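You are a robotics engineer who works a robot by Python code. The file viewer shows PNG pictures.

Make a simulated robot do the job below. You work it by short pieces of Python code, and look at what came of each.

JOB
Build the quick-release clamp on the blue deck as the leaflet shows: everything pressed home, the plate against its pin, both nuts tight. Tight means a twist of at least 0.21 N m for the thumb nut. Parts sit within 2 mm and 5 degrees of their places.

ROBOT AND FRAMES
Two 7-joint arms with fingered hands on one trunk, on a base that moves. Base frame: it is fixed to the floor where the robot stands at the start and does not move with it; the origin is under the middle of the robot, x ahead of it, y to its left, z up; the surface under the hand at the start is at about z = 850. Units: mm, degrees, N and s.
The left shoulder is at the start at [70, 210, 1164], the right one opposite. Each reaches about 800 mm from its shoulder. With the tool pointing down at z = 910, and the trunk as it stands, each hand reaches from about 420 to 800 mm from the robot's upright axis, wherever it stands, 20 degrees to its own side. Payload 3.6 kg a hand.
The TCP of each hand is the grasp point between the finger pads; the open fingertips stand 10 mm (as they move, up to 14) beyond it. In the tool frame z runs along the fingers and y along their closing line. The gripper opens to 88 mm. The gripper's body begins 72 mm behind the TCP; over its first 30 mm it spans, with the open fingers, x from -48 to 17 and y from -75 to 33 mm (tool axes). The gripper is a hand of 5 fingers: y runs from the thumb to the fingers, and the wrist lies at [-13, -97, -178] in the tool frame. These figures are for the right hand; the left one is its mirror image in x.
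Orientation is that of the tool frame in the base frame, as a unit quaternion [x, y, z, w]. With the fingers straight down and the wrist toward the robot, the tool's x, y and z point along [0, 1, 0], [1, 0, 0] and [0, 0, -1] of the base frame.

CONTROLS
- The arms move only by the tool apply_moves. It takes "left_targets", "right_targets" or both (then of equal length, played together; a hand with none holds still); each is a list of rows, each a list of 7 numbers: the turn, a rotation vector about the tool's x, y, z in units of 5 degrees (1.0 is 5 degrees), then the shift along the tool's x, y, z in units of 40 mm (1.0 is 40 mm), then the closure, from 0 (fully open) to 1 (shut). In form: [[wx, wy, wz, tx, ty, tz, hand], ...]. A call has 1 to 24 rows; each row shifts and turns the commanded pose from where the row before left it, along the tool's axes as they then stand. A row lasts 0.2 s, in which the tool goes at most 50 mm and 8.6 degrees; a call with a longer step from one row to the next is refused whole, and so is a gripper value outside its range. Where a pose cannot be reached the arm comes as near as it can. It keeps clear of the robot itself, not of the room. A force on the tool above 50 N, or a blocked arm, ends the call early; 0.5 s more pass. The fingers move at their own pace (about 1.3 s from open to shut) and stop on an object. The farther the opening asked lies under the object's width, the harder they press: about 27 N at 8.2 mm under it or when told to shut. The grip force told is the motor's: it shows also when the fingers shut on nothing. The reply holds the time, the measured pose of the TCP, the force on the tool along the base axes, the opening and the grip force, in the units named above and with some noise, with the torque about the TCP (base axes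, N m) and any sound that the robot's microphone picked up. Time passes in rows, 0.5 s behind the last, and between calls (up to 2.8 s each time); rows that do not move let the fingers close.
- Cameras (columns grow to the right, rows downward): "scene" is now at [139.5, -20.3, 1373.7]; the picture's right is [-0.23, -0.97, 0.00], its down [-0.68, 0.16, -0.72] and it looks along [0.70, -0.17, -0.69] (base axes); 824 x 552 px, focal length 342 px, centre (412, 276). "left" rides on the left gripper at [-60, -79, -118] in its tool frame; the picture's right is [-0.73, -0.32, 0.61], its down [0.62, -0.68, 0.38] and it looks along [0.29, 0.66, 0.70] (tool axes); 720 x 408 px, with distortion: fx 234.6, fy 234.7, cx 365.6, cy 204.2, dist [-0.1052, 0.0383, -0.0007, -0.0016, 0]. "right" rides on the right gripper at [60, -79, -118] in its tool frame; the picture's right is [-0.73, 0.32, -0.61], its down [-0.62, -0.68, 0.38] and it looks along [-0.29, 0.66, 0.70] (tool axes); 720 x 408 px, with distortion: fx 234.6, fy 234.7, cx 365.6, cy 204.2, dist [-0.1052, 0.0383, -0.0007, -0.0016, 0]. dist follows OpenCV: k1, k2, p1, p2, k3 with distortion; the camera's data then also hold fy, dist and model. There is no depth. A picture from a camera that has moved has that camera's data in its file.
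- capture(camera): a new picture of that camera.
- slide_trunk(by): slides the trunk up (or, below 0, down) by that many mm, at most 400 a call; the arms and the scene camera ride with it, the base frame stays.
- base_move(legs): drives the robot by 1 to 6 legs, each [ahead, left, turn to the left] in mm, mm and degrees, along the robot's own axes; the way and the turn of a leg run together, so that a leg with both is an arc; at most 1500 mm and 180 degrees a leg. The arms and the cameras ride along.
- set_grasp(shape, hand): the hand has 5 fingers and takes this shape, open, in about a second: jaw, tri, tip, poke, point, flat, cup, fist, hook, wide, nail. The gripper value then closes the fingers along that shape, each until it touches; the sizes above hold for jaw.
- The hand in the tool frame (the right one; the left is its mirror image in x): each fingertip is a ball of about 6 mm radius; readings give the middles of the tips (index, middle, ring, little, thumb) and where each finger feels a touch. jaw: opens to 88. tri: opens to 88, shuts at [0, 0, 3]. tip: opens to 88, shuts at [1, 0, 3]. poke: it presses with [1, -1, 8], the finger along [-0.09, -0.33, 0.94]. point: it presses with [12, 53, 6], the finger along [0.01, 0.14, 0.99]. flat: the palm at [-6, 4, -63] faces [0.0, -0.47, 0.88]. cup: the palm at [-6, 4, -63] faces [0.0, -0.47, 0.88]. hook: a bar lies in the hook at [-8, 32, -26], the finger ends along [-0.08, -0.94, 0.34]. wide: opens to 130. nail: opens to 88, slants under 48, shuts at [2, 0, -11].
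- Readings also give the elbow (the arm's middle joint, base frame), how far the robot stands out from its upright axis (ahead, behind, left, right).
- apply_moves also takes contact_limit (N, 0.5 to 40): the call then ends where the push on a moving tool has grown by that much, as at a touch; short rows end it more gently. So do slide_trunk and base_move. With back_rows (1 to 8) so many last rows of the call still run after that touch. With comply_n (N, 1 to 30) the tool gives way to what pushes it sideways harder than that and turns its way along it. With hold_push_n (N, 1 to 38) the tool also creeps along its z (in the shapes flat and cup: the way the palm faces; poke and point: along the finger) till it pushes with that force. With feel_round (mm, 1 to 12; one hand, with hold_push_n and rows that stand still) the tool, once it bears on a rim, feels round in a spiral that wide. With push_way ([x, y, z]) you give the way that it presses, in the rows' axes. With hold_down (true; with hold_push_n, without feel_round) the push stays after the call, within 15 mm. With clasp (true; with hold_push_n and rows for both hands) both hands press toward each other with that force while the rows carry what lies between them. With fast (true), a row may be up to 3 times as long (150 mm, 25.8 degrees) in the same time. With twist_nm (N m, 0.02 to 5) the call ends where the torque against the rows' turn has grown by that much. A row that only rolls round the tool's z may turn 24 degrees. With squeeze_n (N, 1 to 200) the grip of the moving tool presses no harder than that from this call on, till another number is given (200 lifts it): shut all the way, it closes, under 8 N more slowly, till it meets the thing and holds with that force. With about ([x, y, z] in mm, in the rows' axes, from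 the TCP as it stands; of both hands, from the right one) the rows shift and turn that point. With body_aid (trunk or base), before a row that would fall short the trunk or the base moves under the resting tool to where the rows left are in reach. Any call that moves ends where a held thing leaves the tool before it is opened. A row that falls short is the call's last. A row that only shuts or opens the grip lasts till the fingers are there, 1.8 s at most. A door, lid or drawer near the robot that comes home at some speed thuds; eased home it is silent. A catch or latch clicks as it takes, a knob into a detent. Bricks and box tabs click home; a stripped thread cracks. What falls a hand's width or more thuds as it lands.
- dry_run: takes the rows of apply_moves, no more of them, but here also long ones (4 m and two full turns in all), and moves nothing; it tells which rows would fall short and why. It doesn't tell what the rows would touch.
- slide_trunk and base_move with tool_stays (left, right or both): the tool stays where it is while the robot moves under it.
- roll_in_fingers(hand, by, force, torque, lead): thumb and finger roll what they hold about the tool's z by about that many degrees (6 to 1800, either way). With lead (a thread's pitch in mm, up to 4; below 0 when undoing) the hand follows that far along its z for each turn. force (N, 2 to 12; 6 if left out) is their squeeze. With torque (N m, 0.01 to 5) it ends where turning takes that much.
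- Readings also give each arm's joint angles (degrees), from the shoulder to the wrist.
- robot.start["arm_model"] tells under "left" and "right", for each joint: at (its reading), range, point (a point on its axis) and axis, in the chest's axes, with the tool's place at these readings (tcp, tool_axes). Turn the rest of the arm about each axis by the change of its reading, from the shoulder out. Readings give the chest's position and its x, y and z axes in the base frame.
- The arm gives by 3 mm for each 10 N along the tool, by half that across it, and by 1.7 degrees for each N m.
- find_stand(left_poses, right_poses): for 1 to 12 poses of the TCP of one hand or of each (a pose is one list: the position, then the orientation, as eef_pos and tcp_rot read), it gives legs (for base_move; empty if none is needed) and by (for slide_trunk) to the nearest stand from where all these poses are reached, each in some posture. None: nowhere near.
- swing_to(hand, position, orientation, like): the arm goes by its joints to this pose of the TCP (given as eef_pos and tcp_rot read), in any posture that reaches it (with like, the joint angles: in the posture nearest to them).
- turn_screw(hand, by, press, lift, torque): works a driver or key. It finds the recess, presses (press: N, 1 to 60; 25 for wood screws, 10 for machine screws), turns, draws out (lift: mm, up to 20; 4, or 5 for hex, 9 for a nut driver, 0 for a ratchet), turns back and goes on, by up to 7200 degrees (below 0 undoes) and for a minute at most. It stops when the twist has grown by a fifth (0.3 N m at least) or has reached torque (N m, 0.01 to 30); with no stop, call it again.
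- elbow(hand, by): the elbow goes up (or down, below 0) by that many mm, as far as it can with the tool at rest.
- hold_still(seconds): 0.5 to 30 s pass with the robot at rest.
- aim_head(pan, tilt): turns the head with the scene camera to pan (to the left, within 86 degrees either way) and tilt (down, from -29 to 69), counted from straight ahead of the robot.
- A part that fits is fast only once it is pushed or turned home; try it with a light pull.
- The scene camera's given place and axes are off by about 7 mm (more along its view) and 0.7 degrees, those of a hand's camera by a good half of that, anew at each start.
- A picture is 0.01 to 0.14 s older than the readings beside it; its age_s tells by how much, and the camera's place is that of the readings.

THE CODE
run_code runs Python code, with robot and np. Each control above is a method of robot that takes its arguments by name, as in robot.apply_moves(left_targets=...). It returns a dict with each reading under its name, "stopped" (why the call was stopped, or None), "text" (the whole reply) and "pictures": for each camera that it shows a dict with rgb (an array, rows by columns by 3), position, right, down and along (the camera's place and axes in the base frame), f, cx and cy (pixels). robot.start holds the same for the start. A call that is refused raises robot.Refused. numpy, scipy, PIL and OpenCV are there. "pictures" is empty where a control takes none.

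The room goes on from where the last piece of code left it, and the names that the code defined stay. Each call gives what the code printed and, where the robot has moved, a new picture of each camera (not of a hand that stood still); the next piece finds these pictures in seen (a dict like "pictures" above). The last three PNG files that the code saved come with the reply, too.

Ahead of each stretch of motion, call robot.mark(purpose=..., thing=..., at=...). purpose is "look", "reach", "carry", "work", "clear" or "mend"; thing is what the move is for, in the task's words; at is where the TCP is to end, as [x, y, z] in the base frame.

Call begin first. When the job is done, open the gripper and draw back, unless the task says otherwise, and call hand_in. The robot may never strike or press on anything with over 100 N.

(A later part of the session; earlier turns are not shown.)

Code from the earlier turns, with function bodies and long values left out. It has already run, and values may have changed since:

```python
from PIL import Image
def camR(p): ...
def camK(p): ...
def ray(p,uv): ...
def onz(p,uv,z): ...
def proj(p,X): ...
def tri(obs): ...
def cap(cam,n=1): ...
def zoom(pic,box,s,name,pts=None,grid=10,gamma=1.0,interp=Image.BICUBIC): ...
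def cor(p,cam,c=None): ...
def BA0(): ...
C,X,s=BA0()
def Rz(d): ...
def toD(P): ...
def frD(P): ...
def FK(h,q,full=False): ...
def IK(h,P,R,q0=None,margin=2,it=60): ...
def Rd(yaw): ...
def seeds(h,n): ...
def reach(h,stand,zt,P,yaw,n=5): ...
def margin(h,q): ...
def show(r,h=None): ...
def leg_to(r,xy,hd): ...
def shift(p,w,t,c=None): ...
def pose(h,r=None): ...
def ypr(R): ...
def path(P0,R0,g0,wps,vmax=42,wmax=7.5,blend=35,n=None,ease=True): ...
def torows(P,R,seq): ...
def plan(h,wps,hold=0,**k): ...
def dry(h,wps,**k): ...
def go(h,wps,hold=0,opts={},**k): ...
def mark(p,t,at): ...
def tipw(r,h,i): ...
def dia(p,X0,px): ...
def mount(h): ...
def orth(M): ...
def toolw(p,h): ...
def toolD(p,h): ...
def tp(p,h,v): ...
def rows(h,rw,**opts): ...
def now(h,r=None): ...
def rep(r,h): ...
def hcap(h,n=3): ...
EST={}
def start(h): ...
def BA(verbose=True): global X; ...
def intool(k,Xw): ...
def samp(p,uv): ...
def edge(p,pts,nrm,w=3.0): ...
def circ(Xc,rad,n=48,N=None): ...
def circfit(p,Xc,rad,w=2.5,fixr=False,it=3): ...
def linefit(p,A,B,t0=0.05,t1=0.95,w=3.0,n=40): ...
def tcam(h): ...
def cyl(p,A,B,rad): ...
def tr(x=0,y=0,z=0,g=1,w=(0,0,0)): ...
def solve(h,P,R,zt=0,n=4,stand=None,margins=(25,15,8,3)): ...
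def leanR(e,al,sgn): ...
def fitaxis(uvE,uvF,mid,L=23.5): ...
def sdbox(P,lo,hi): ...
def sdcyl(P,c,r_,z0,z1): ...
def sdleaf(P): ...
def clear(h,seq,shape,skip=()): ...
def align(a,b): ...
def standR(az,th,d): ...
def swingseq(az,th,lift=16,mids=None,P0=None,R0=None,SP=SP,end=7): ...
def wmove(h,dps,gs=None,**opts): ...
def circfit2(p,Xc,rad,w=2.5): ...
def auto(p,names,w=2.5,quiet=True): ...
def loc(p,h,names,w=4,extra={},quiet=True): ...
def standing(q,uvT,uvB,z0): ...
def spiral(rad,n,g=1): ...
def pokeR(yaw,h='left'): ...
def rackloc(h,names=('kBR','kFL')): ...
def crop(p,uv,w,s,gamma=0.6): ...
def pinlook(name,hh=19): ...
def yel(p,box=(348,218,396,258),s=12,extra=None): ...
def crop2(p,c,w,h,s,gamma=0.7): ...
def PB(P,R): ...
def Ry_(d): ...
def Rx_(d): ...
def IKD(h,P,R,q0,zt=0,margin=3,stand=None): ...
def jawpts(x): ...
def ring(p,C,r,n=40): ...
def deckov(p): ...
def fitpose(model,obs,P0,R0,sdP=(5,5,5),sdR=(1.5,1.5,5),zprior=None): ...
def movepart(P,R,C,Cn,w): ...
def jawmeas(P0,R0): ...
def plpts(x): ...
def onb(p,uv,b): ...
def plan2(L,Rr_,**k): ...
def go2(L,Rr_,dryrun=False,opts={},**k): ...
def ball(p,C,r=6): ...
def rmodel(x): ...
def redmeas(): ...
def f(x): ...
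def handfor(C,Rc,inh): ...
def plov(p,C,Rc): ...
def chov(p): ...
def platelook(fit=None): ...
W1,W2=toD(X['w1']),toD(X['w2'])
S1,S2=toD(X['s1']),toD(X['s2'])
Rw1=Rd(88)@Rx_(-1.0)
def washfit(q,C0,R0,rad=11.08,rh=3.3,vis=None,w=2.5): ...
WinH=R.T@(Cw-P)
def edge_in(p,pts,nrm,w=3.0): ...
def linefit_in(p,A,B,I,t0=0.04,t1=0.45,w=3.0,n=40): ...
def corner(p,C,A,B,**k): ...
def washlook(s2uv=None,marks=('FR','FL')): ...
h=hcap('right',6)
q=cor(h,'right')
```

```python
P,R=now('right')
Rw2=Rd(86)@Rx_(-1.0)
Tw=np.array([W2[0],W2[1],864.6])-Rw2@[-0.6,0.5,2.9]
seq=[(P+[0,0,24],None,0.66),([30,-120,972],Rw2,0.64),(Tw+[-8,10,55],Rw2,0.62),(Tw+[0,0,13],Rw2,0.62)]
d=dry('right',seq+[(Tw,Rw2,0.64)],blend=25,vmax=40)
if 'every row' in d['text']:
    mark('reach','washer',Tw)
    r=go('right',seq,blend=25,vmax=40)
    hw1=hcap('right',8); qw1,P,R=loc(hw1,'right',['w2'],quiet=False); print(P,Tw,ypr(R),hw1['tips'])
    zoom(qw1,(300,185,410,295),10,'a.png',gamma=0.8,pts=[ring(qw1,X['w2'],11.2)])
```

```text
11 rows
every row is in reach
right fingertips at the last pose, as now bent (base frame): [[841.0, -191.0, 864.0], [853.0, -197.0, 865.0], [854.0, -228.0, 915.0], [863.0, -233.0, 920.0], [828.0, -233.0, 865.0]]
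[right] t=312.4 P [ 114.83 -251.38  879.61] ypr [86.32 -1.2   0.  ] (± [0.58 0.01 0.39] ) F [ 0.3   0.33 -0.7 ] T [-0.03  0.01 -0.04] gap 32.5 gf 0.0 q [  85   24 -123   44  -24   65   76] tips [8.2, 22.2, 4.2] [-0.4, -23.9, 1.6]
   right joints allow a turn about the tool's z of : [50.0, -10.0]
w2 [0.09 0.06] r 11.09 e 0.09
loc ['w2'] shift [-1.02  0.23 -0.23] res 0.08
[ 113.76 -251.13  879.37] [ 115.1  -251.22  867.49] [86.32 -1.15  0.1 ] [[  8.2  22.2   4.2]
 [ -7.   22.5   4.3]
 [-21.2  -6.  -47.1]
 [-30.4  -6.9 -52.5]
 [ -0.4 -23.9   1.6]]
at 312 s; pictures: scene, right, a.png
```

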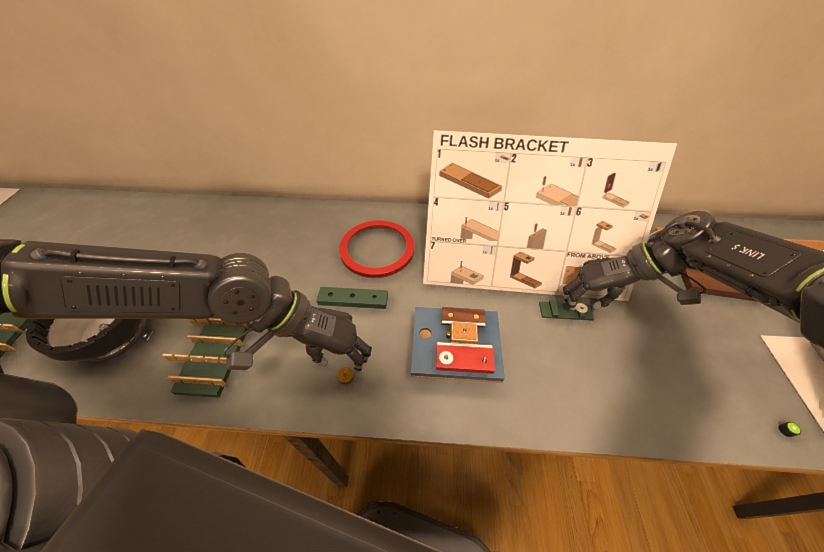

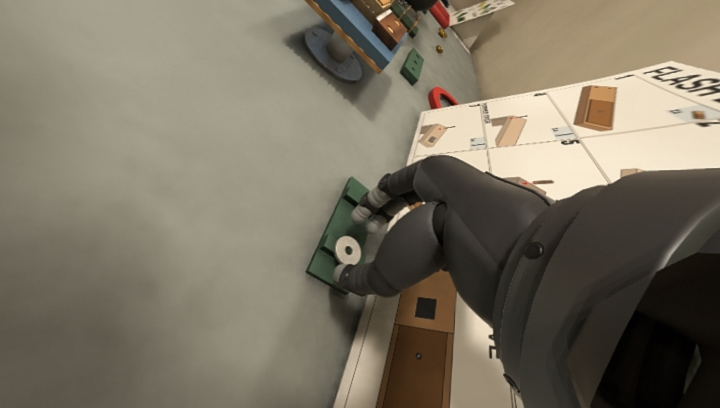

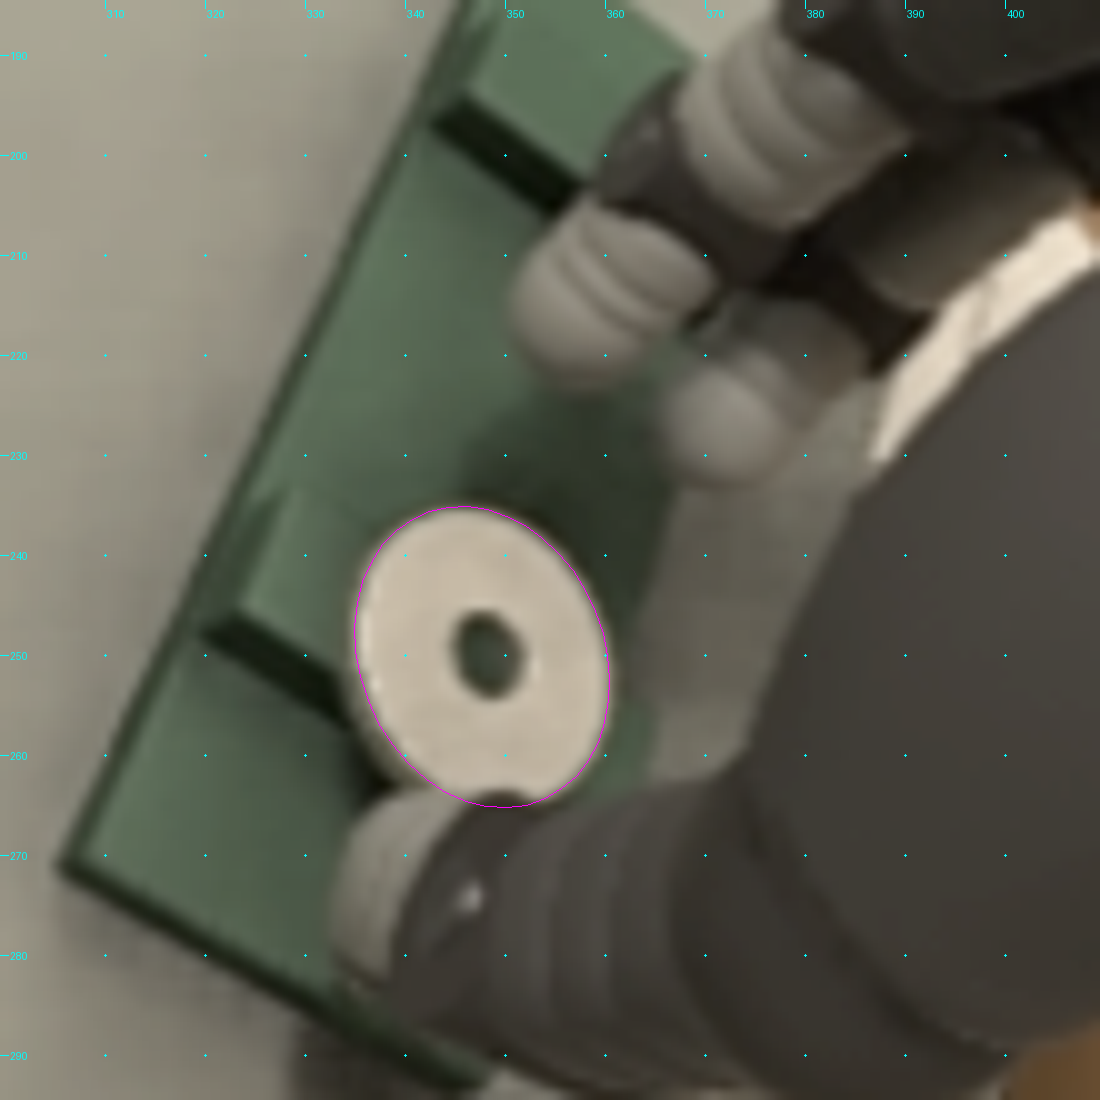

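```python
Tw=np.array([W2[0],W2[1],866.1])-Rw2@[-0.8,0.4,1.2]
EST['right']=(P,R)
r=go('right',[(Tw,Rw2,0.66)],vmax=8)
hw2=hcap('right',8); qw2,P,R=loc(hw2,'right',['w2'],quiet=False); print(P,Tw,R.T@(np.array([W2[0],W2[1],866.1])-P),[P+R@t for t in hw2['tips'][[0,1,4]]])
zoom(qw2,(310,185,410,285),11,'a.png',gamma=0.8,pts=[ring(qw2,X['w2'],11.2)])
```

```text
[right] t=314.0 P [ 116.52 -251.18  868.79] ypr [85.81 -0.99  0.07] (± [-0.37 -0.66 -0.39] ) F [0.41 1.13 0.  ] T [-0.02 -0.03 -0.03] gap 30.4 gf 0.1 q [  83   23 -122   42  -24   65   75] tips [7.2, 21.2, 3.9] [-0.3, -22.3, 2.3]
   right joints allow a turn about the tool's z of : [50.0, -10.0]
w2 [0.1  0.05] r 11.15 e 0.08
loc ['w2'] shift [-1.31  0.05 -0.33] res 0.08
[ 115.15 -251.11  868.43] [ 114.91 -251.08  867.29] [-0.56  0.4   2.34] [array([ 109.53, -229.37,  864.92]), array([ 123.82, -230.02,  864.81]), array([ 113.81, -273.33,  865.73])]
at 314 s; pictures: scene, right, a.png
```

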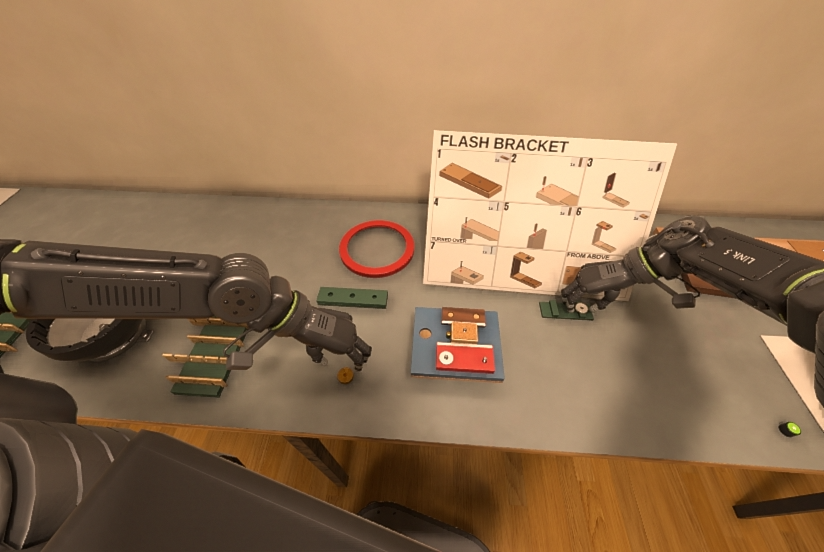

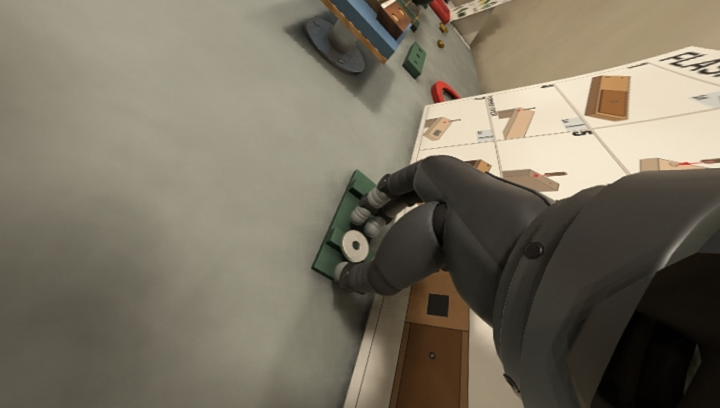

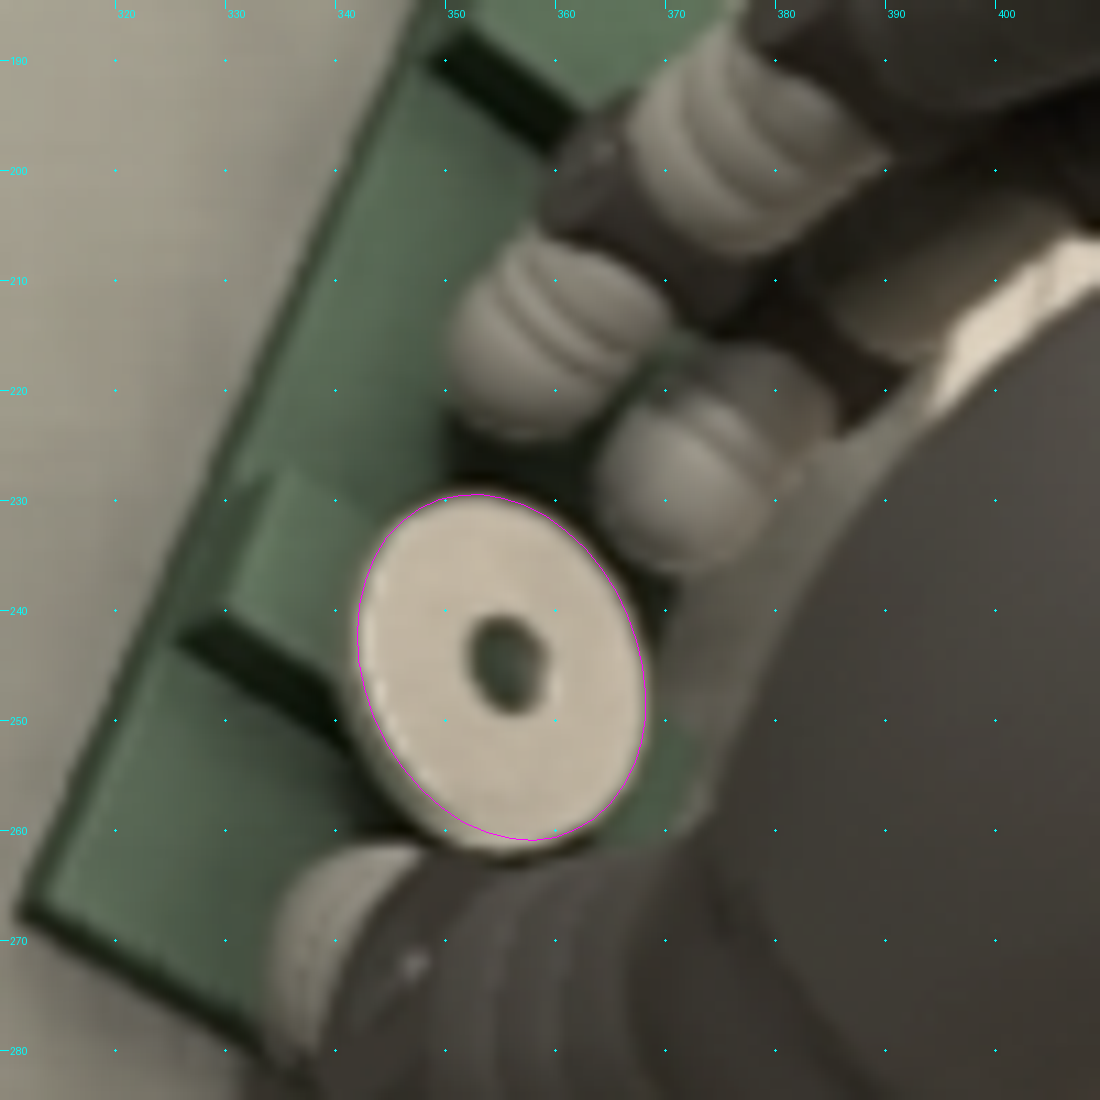

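```python
import inspect
h=hcap('right',6); q,P,R=loc(h,'right',['w2'],w=4) if False else (cor(h,'right'),)+now('right')
print(P,ypr(R), R.T@(np.array(W2)-P) if np.size(W2)==3 else W2)
zoom(q,(280,170,460,330),6,'a.png',gamma=0.7)
s=cap('scene',3); Image.fromarray(s['rgb']).save('b.png')
```

```text
[ 116.52 -251.18  868.79] [85.81 -0.99  0.07] [0.8  0.35 2.83]
at 314 s; pictures: a.png, b.png
```

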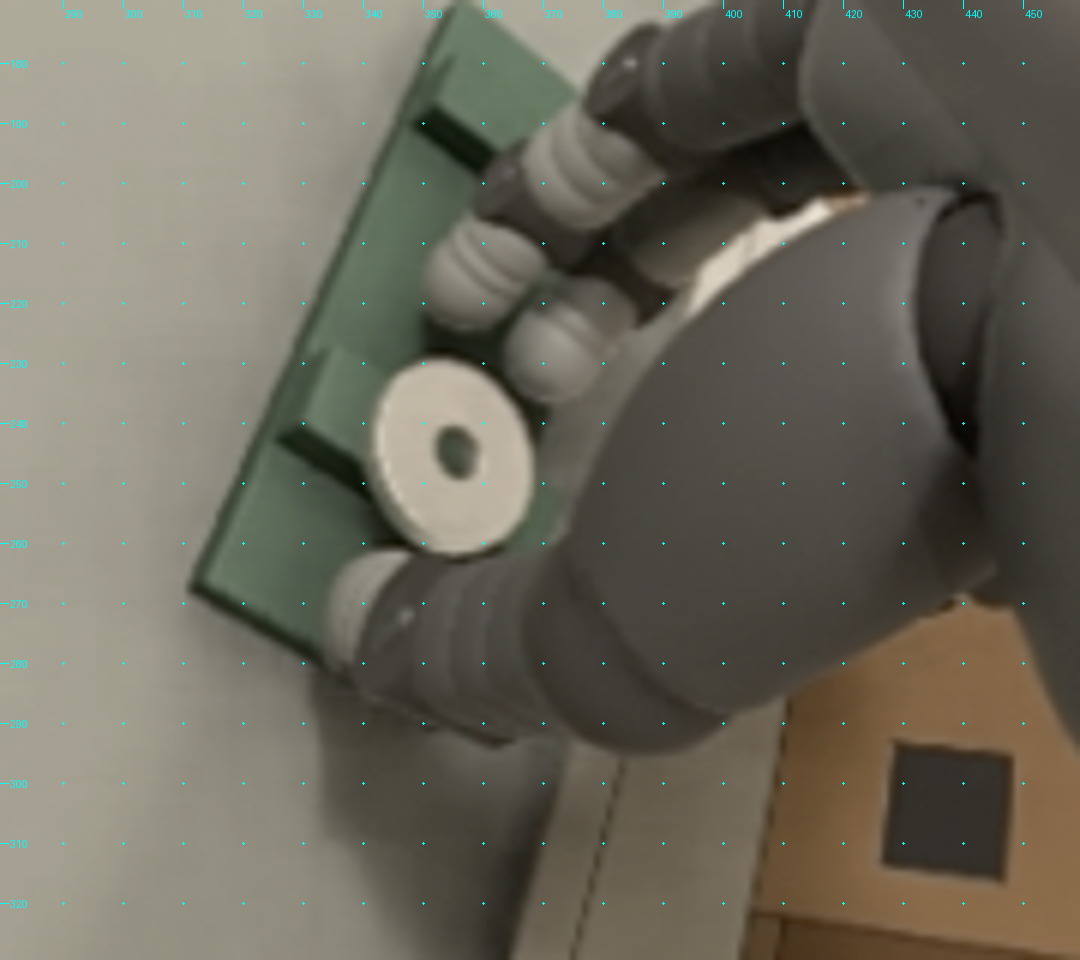

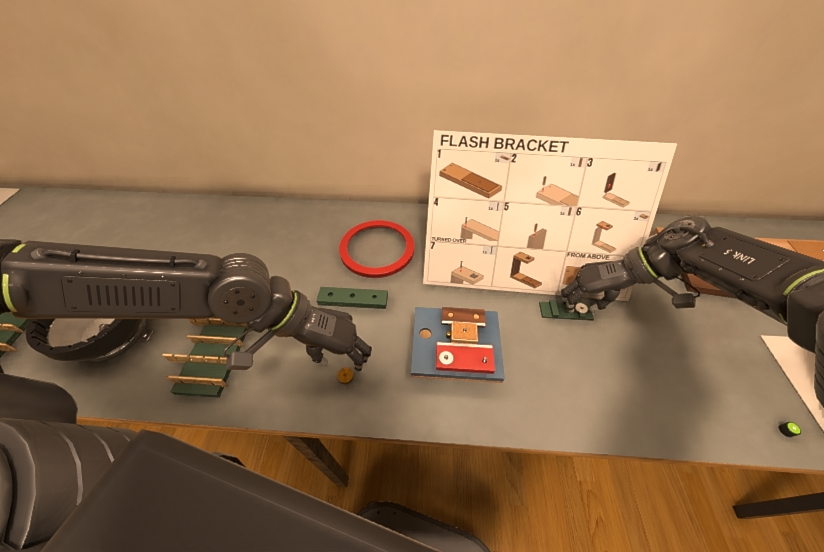

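```python
mark('reach','washer',[115.2,-251.1,867.4])
r=rows('right',[tr(z=1.0,g=0.69),tr(g=1)],squeeze_n=4)
print(r['text'][-600:])
h=hcap('right',4); q=cor(h,'right'); zoom(q,(300,195,420,300),8,'a.png',gamma=0.7)
```

```text
[right] t=315.5 P [ 115.84 -250.99  868.16] ypr [85.77 -1.07  0.02] (± [ 0.06  0.03 -0.06] ) F [-0.2   0.24 -0.2 ] T [-0.01 -0.02  0.02] gap 16.8 gf 4.3 q [  83   23 -122   42  -24   65   75] tips [6.7, 12.9, 2.3] [1.1, -15.9, 2.4]
   right_touch : [[4.7, 7.5, 3.8], [-5.4, 8.8, 4.3], None, None, [-0.7, -10.8, 1.1]]
   right joints allow a turn about the tool's z of : [50.0, -10.0]
, 2.8], [-20.5, -5.5, -48.9], [-30.0, -6.5, -54.6], [1.1, -15.9, 2.4]]
right_touch: [[4.7, 7.5, 3.8], [-5.4, 8.8, 4.3], -, -, [-0.7, -10.8, 1.1]]
right_joint angles: [82.7, 22.9, -122.5, 42.0, -24.2, 65.2, 75.3]
right_elbow: [567.5, -185.8, 1172.1]
right joints allow a turn about the tool's z of: [50.0, -10.0]
trunk travel left (down, up): [-761.0, 179.0]
robot x, y, heading: [464.0, 272.6, -36.3]
stands out: [664.0, 267.0, 582.0, 378.0]
chest position: [464.0, 270.0, 1224.4]
chest axes: [[0.807, -0.5905, -0.0027], [0.5905, 0.8071, -0.0006], [0.0026, -0.0011, 1.0]]
head pan, tilt: [18.0, 50.0]
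at 315 s; pictures: scene, right, a.png
```

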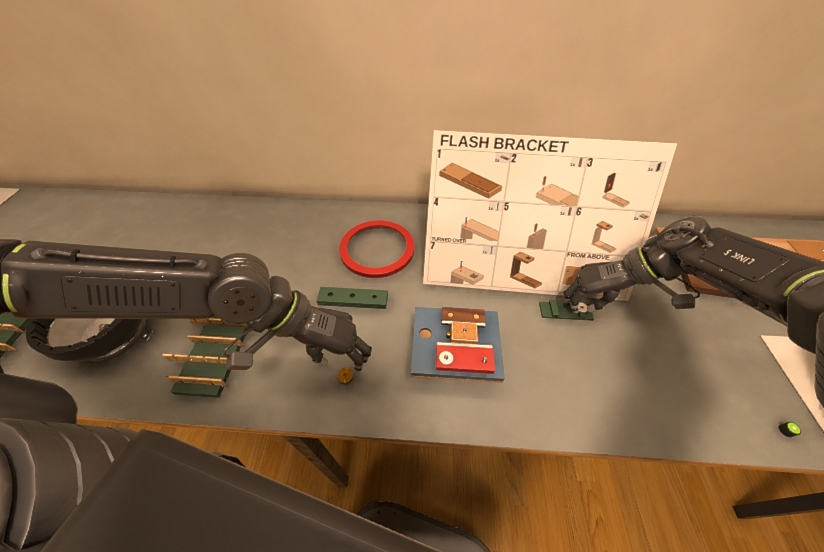

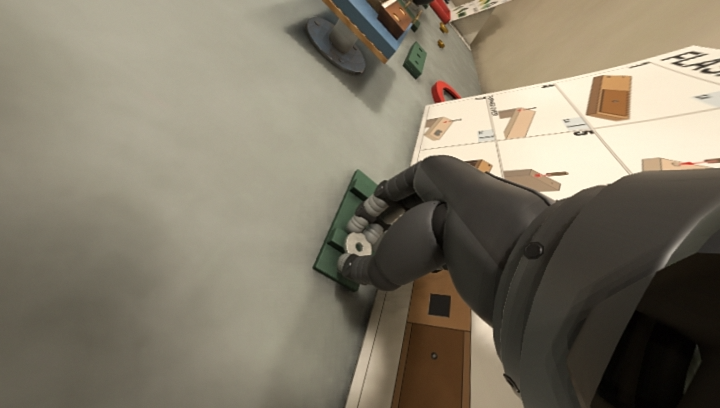

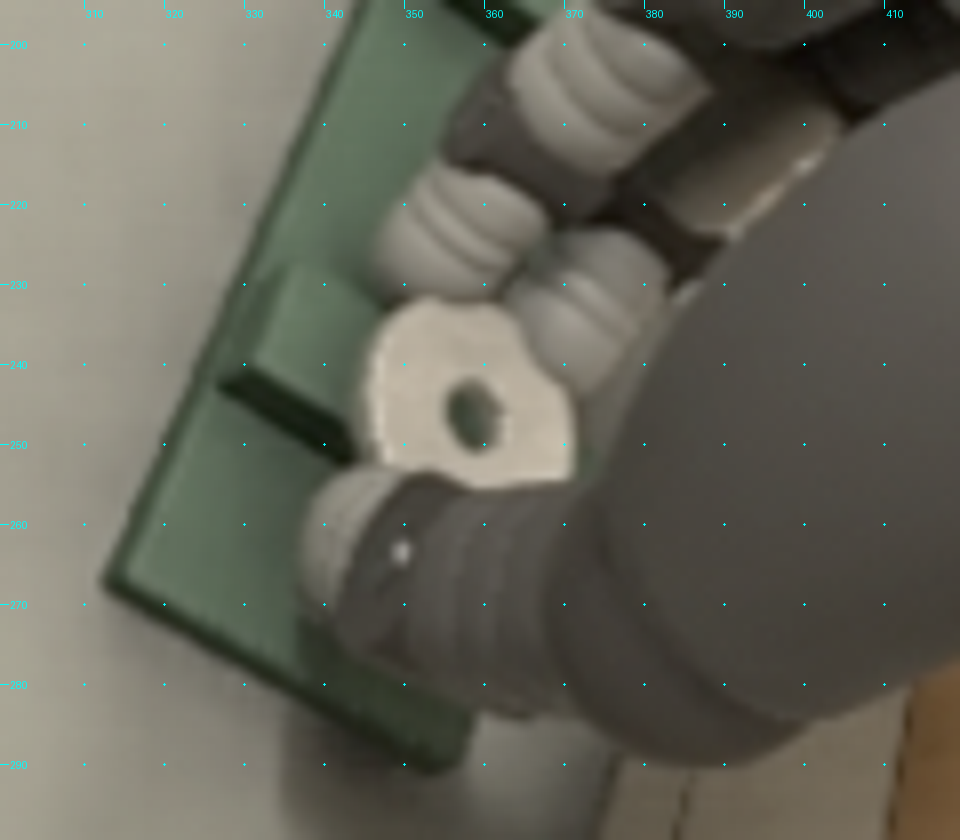

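```python
mark('carry','washer',[-42.4,-41.65,949])
r=wmove('right',[[0,0,6],[0,0,16]])
h=hcap('right',4); q=cor(h,'right'); zoom(q,(300,195,420,300),8,'a.png',gamma=0.7)
print(WinH, Rw1, ypr(Rw1), ypr(Rw2))
```

```text
[right] t=316.6 P [ 116.08 -249.84  883.06] ypr [85.79 -1.07  0.08] (± [-0.2   0.27  0.84] ) F [-1.24 -0.39 -0.1 ] T [ 0.    0.   -0.01] gap 15.0 gf 3.9 q [  85   24 -123   45  -25   65   77] tips [6.9, 10.4, 2.4] [-0.1, -15.6, 1.8]
   right_touch : [[5.4, 7.7, 2.9], [-6.5, 9.3, 3.7], None, None, [-0.9, -11.0, 1.6]]
   right joints allow a turn about the tool's z of : [50.0, -10.0]
[-1.39  0.2   1.06] [[-1.    0.03  0.  ]
 [ 0.03  1.    0.02]
 [ 0.    0.02 -1.  ]] [88. -1. -0.] [86. -1.  0.]
at 317 s; pictures: scene, right, a.png
```

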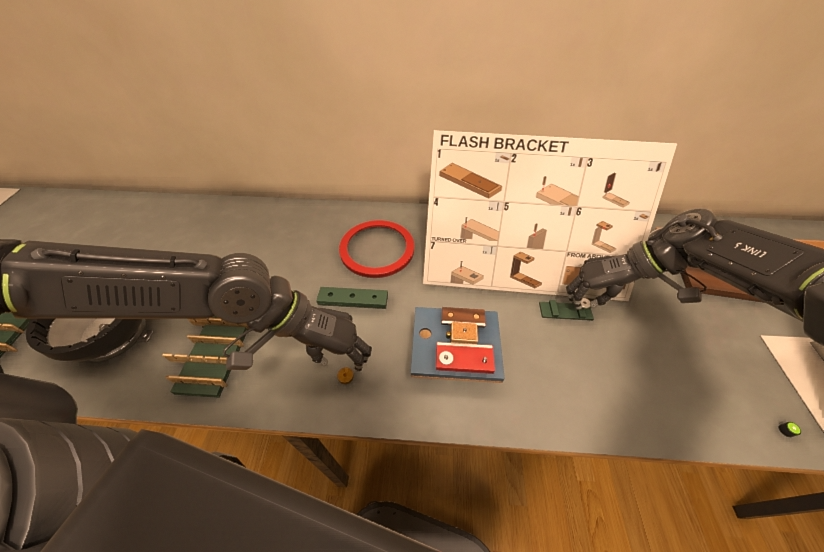

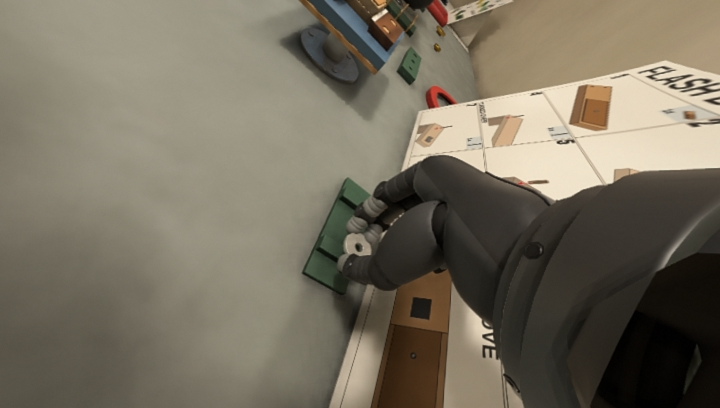

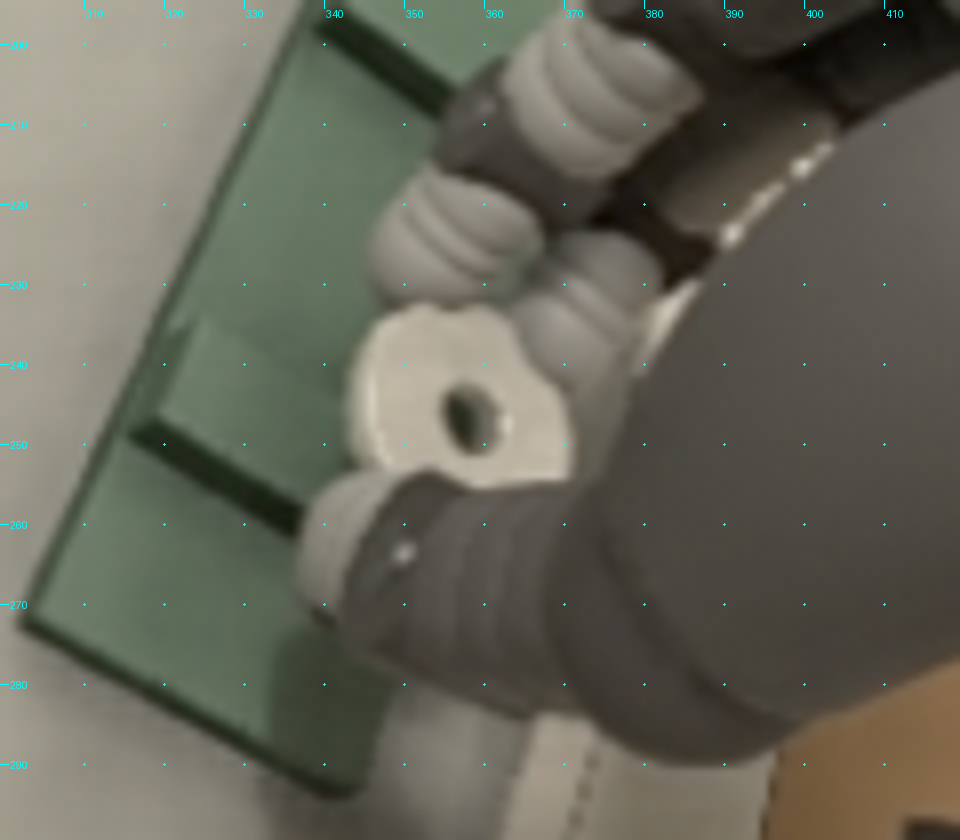

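```python
h=hcap('right',10); q=cor(h,'right'); P,R=toolD(h,'right')
C=P+R@WinH; a=washfit(q,C,None); print(R.T@(a[0]-P),a[1],a[2])
zoom(q,(330,220,390,275),16,'a.png',gamma=0.7,pts=[ring(q,frD(a[0]),11.1),ring(q,frD(a[0]),3.3)])
Wh2=R.T@(a[0]-P)
Ps=np.r_[S2[:2],0]; tgt=np.array([S2[0],S2[1],949.0])-Rw1@np.r_[Wh2[:2],0]; tgt[2]=949
print(tgt)
wp=[(np.array([105,-185,935.]),Rw2,1),(np.array([40,-110,975.]),Rw1,1),(tgt+[0,0,14],Rw1,1),(tgt,Rw1,1)]
d=dry('right',wp); rw,seq=plan('right',wp); clear('right',seq,'tri')
for zz in (949,939): print(solve('right',np.r_[tgt[:2],zz],Rw1,zt=55))
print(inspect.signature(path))
```

```text
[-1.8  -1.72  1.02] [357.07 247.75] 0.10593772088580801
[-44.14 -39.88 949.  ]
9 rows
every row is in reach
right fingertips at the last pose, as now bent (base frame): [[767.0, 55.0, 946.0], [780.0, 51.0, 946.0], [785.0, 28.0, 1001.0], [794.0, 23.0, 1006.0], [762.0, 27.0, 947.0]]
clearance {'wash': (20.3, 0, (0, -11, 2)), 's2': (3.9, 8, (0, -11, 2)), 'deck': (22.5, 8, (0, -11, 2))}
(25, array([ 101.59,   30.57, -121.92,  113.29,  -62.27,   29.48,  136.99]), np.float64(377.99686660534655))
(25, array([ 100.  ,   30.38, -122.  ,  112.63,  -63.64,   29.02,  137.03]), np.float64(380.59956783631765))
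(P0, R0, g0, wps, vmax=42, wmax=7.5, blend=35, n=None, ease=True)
at 317 s; pictures: scene, a.png
```

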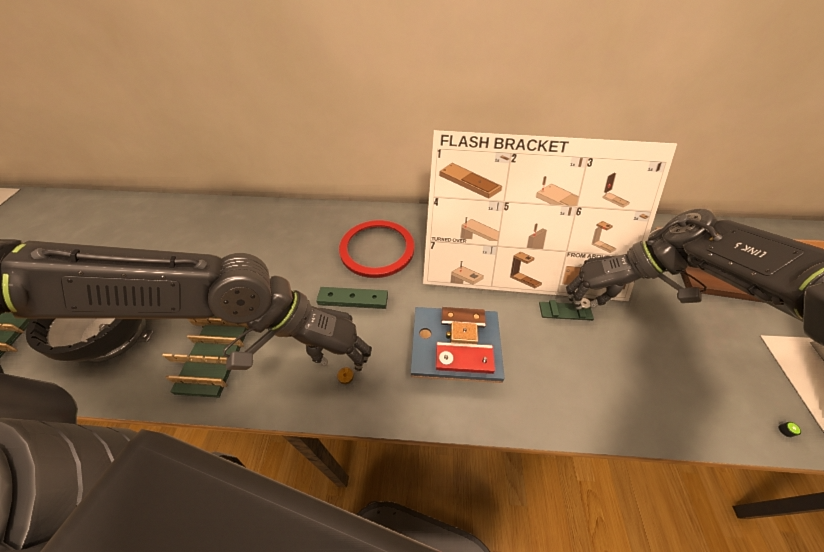

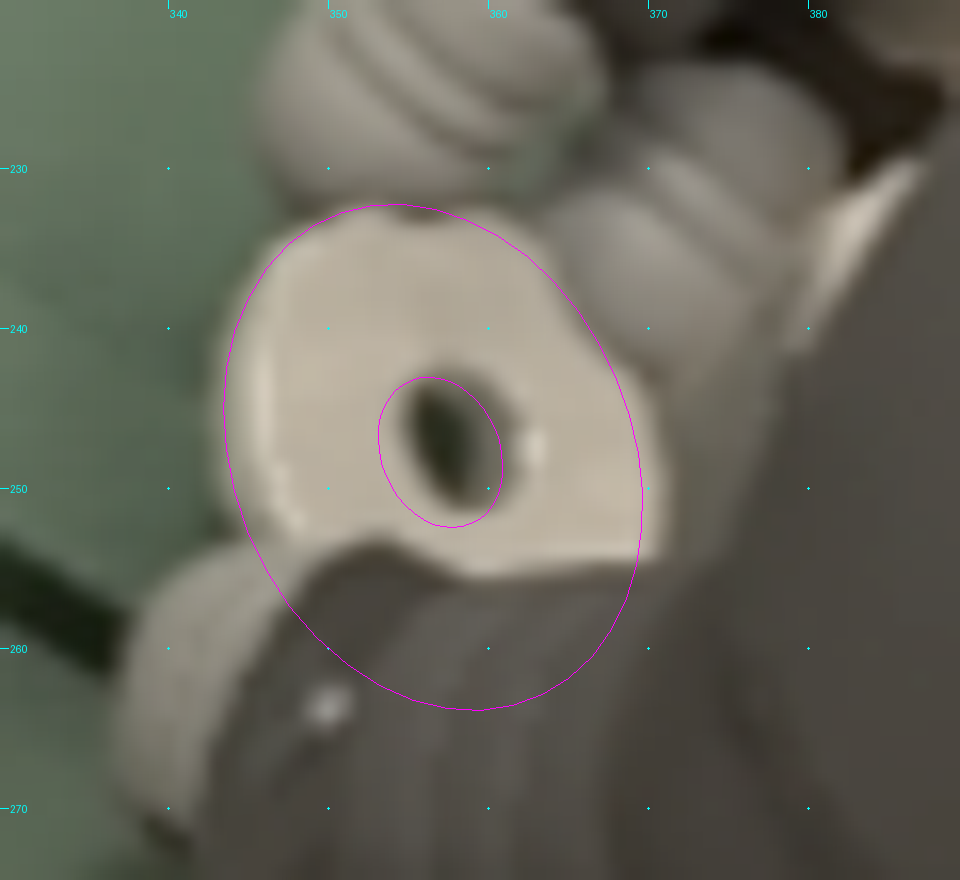

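```python
for zt_ in (0.5,1.3,2.0):
    Xp=toD(onz(q,(358.3,246.8),(P+R@[0,0,zt_])[2])); print(zt_,R.T@(Xp-P))
WinH=np.array([-1.9,-0.4,1.3])
tgt=np.array([S2[0],S2[1],949.0])-Rw1@np.r_[WinH[:2],0]; tgt[2]=949.5
wp=[(np.array([105,-185,935.]),Rw2,1),(np.array([40,-110,975.]),Rw1,1),(tgt+[0,0,14],Rw1,1),(tgt,Rw1,1)]
mark('carry','washer',tgt)
r=go('right',wp,vmax=36)
q,qs,P,R,Cw=washlook()
```

```text
0.5 [-2.11 -0.85  0.48]
1.3 [-2.51 -0.31  1.29]
2.0 [-2.86  0.16  2.  ]
[right] t=319.1 P [-46.2  -42.48 948.44] ypr [87.94 -0.88 -0.36] (± [-0.28 -0.01  0.96] ) F [-0.43  0.26 -1.1 ] T [-0.04  0.04  0.01] gap 14.9 gf 4.1 q [ 114   23 -137  115  -34   18  115] tips [6.9, 10.4, 2.4] [-0.1, -15.6, 1.8]
   right_touch : [[5.1, 6.8, 2.7], [-6.1, 10.0, 2.9], None, None, [-1.6, -11.5, 2.0]]
   right joints allow a turn about the tool's z of : [20.0, -340.0]
loc ['FR', 'FL'] shift [-0.18  0.06 -0.39] res 0.07
fail FR
loc ['FL', 'BL', 'FR'] shift [0.21 0.01 0.09] res 0.11
hand [-46.4  -42.43 948.03] washer (array([-43.57, -43.18, 946.73]), array([358.47, 247.49]), np.float64(0.11739927110639645)) scene (array([-43.28, -43.5 , 946.73]), array([487.26, 355.58]), np.float64(0.1781764638115491))
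at 319 s; pictures: scene, right, a.png, b.png
```

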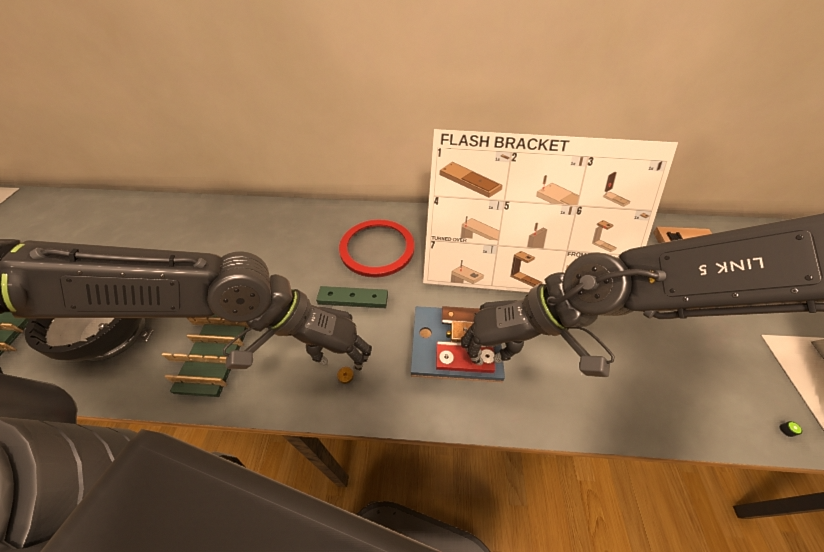

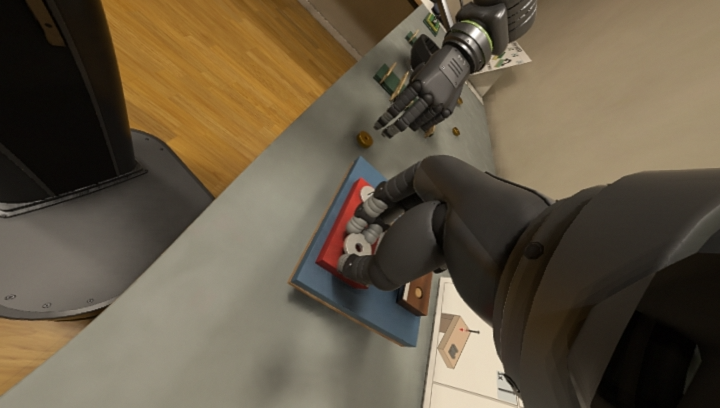

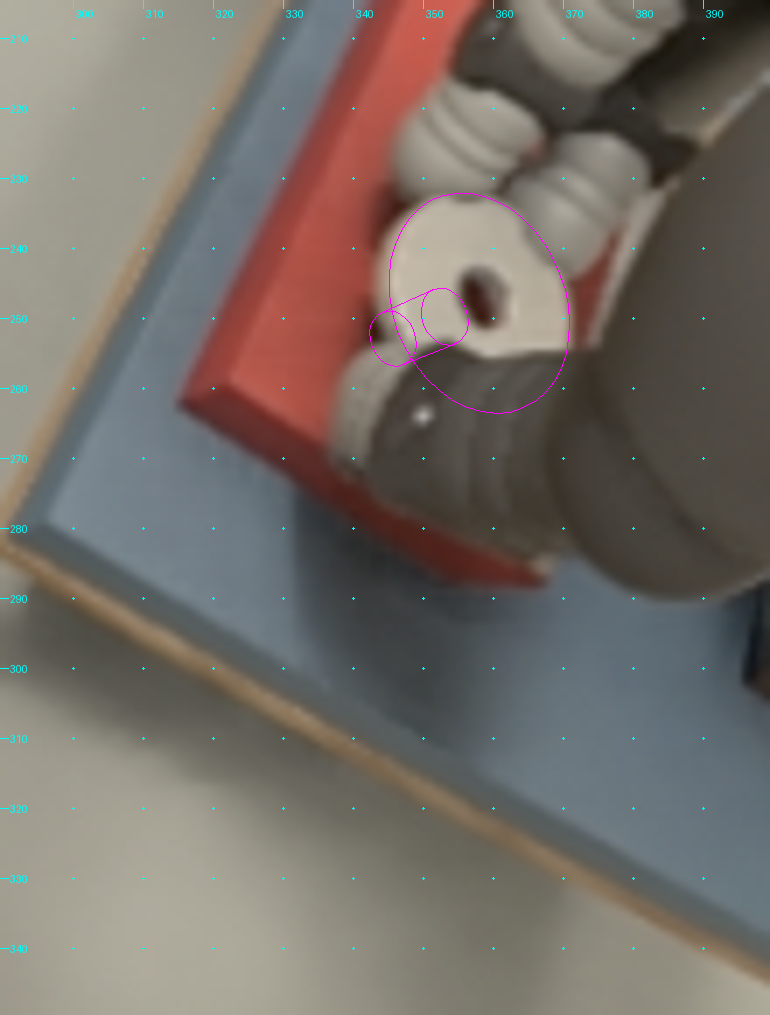

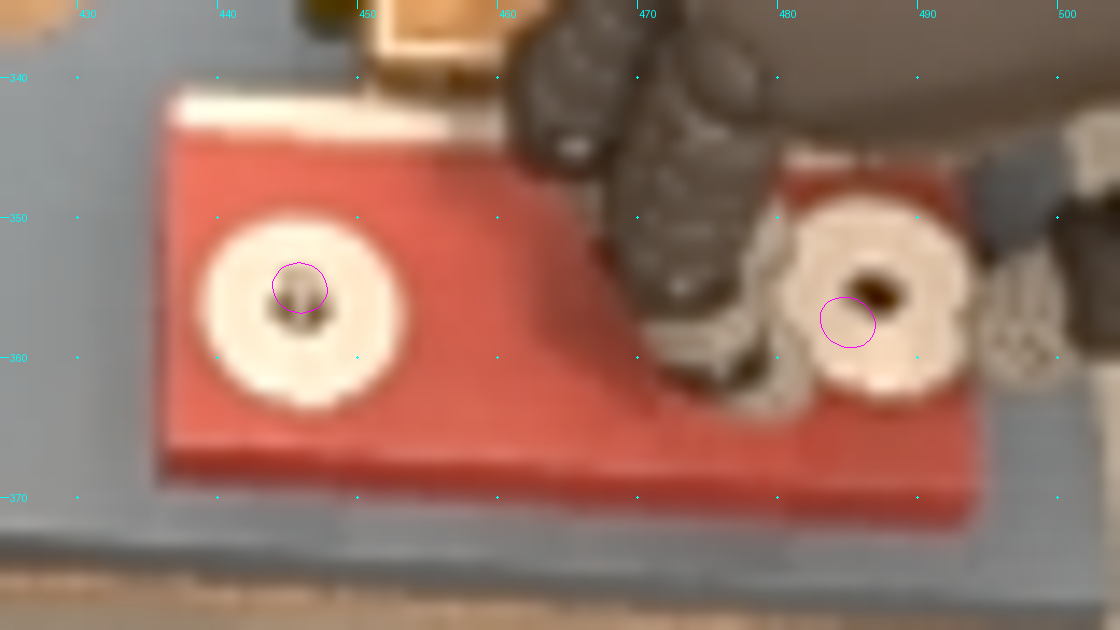

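```python
WinH=np.array([-2.7,-0.7,1.3])
r=wmove('right',[[1.05,1.65,-2.5],[1.05,1.65,-5.2]])
q,qs,P,R,Cw=washlook()
```

```text
[right] t=319.9 P [-43.4  -41.17 943.69] ypr [87.92 -0.83 -0.29] (± [ 0.39 -0.02  0.41] ) F [-0.11  0.28  0.1 ] T [-0.04 -0.01 -0.01] gap 14.9 gf 3.4 q [ 113   22 -137  114  -34   18  114] tips [6.9, 10.4, 2.4] [-0.1, -15.6, 1.8]
   right_touch : [[5.3, 7.0, 2.6], [-6.1, 9.2, 3.0], None, None, [-1.1, -11.5, 1.9]]
   right joints allow a turn about the tool's z of : [20.0, -350.0]
loc ['FR', 'FL'] shift [-0.93  0.57 -0.05] res 0.06
fail FR
fail FR
loc ['FL', 'BL'] shift [ 0.03 -0.01  0.  ] res 0.16
hand [-44.4  -40.56 943.62] washer (array([-41.61, -41.29, 942.33]), array([358.44, 247.43]), np.float64(0.11066466704997537)) scene (array([-41.83, -41.82, 942.33]), array([485.71, 355.57]), np.float64(0.1355446606885238))
at 320 s; pictures: scene, right, a.png, b.png
```

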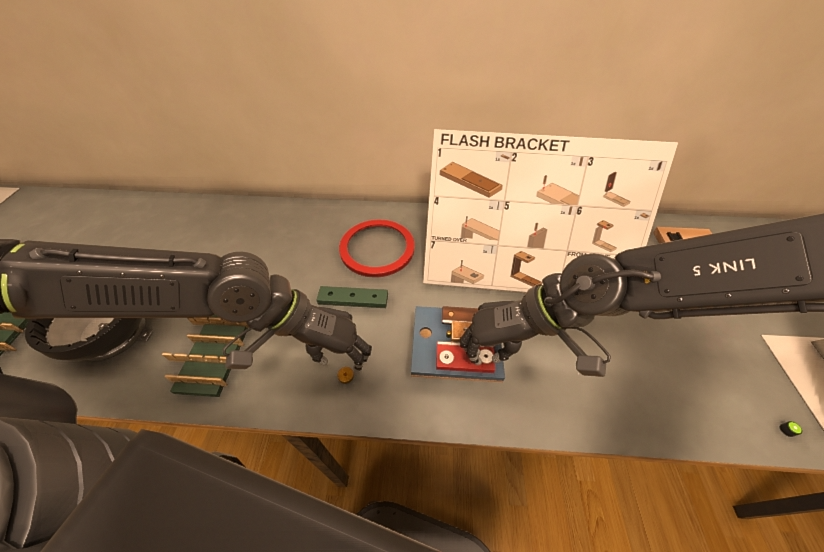

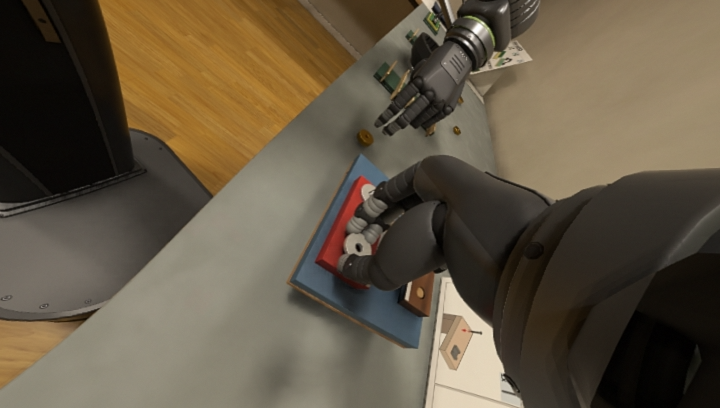

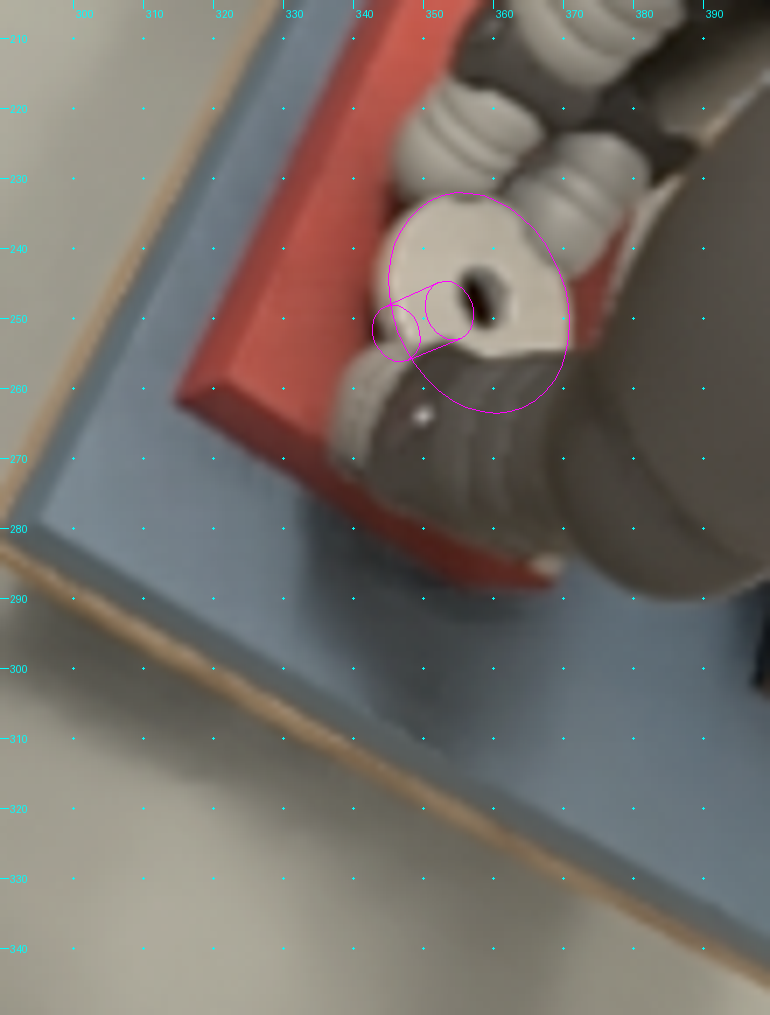

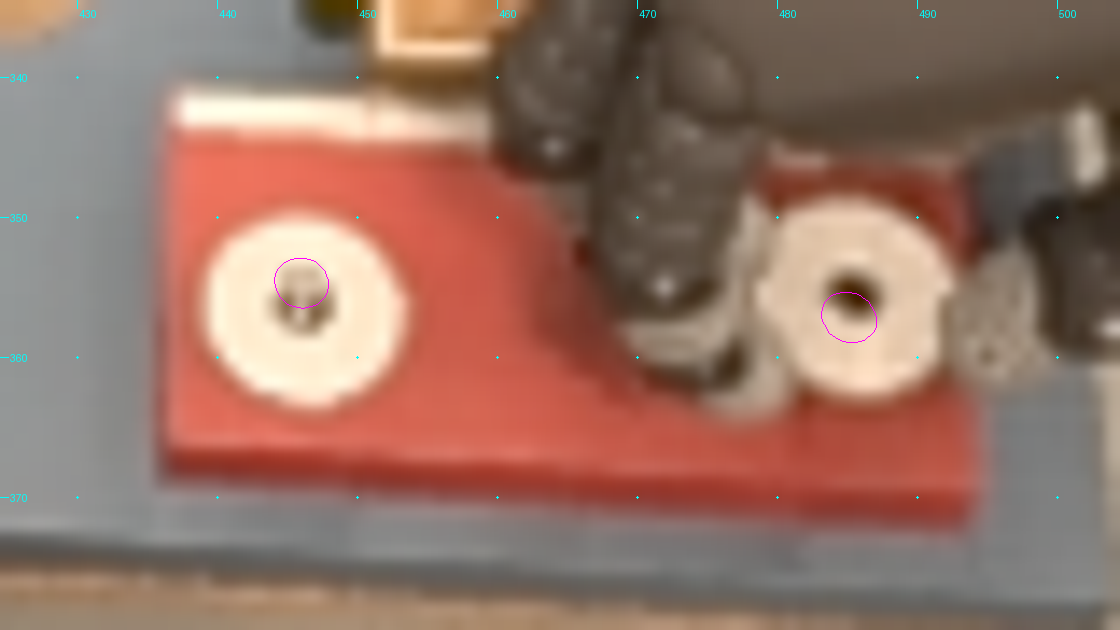

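```python
r=wmove('right',[[-0.7,-0.05,-1.5],[-0.7,-0.05,-3.0],[-0.7,-0.05,-4.4]])
q,qs,P,R,Cw=washlook()
```

```text
[right] t=320.7 P [-44.11 -40.97 940.19] ypr [87.98 -0.84 -0.35] (± [-0.38  0.26  0.01] ) F [-0.24  1.41  0.1 ] T [-0.04  0.02  0.03] gap 14.9 gf 3.9 q [ 112   22 -138  114  -34   17  114] tips [6.9, 10.4, 2.4] [-0.1, -15.6, 1.8]
   right_touch : [[4.9, 7.5, 3.5], [-5.6, 9.0, 2.7], None, None, [-0.8, -11.2, 2.3]]
   right joints allow a turn about the tool's z of : [20.0, -350.0]
loc ['FR', 'FL'] shift [-1.5   0.36 -0.55] res 0.08
fail FR
loc ['FL', 'BL', 'FR'] shift [0.23 0.07 0.02] res 0.15
hand [-45.69 -40.62 939.6 ] washer (array([-42.84, -41.37, 938.3 ]), array([358.49, 247.51]), np.float64(0.12038323979391702)) scene (array([-42.7 , -41.51, 938.3 ]), array([485.27, 357.51]), np.float64(0.16417027352658808))
at 321 s; pictures: scene, right, a.png, b.png
```

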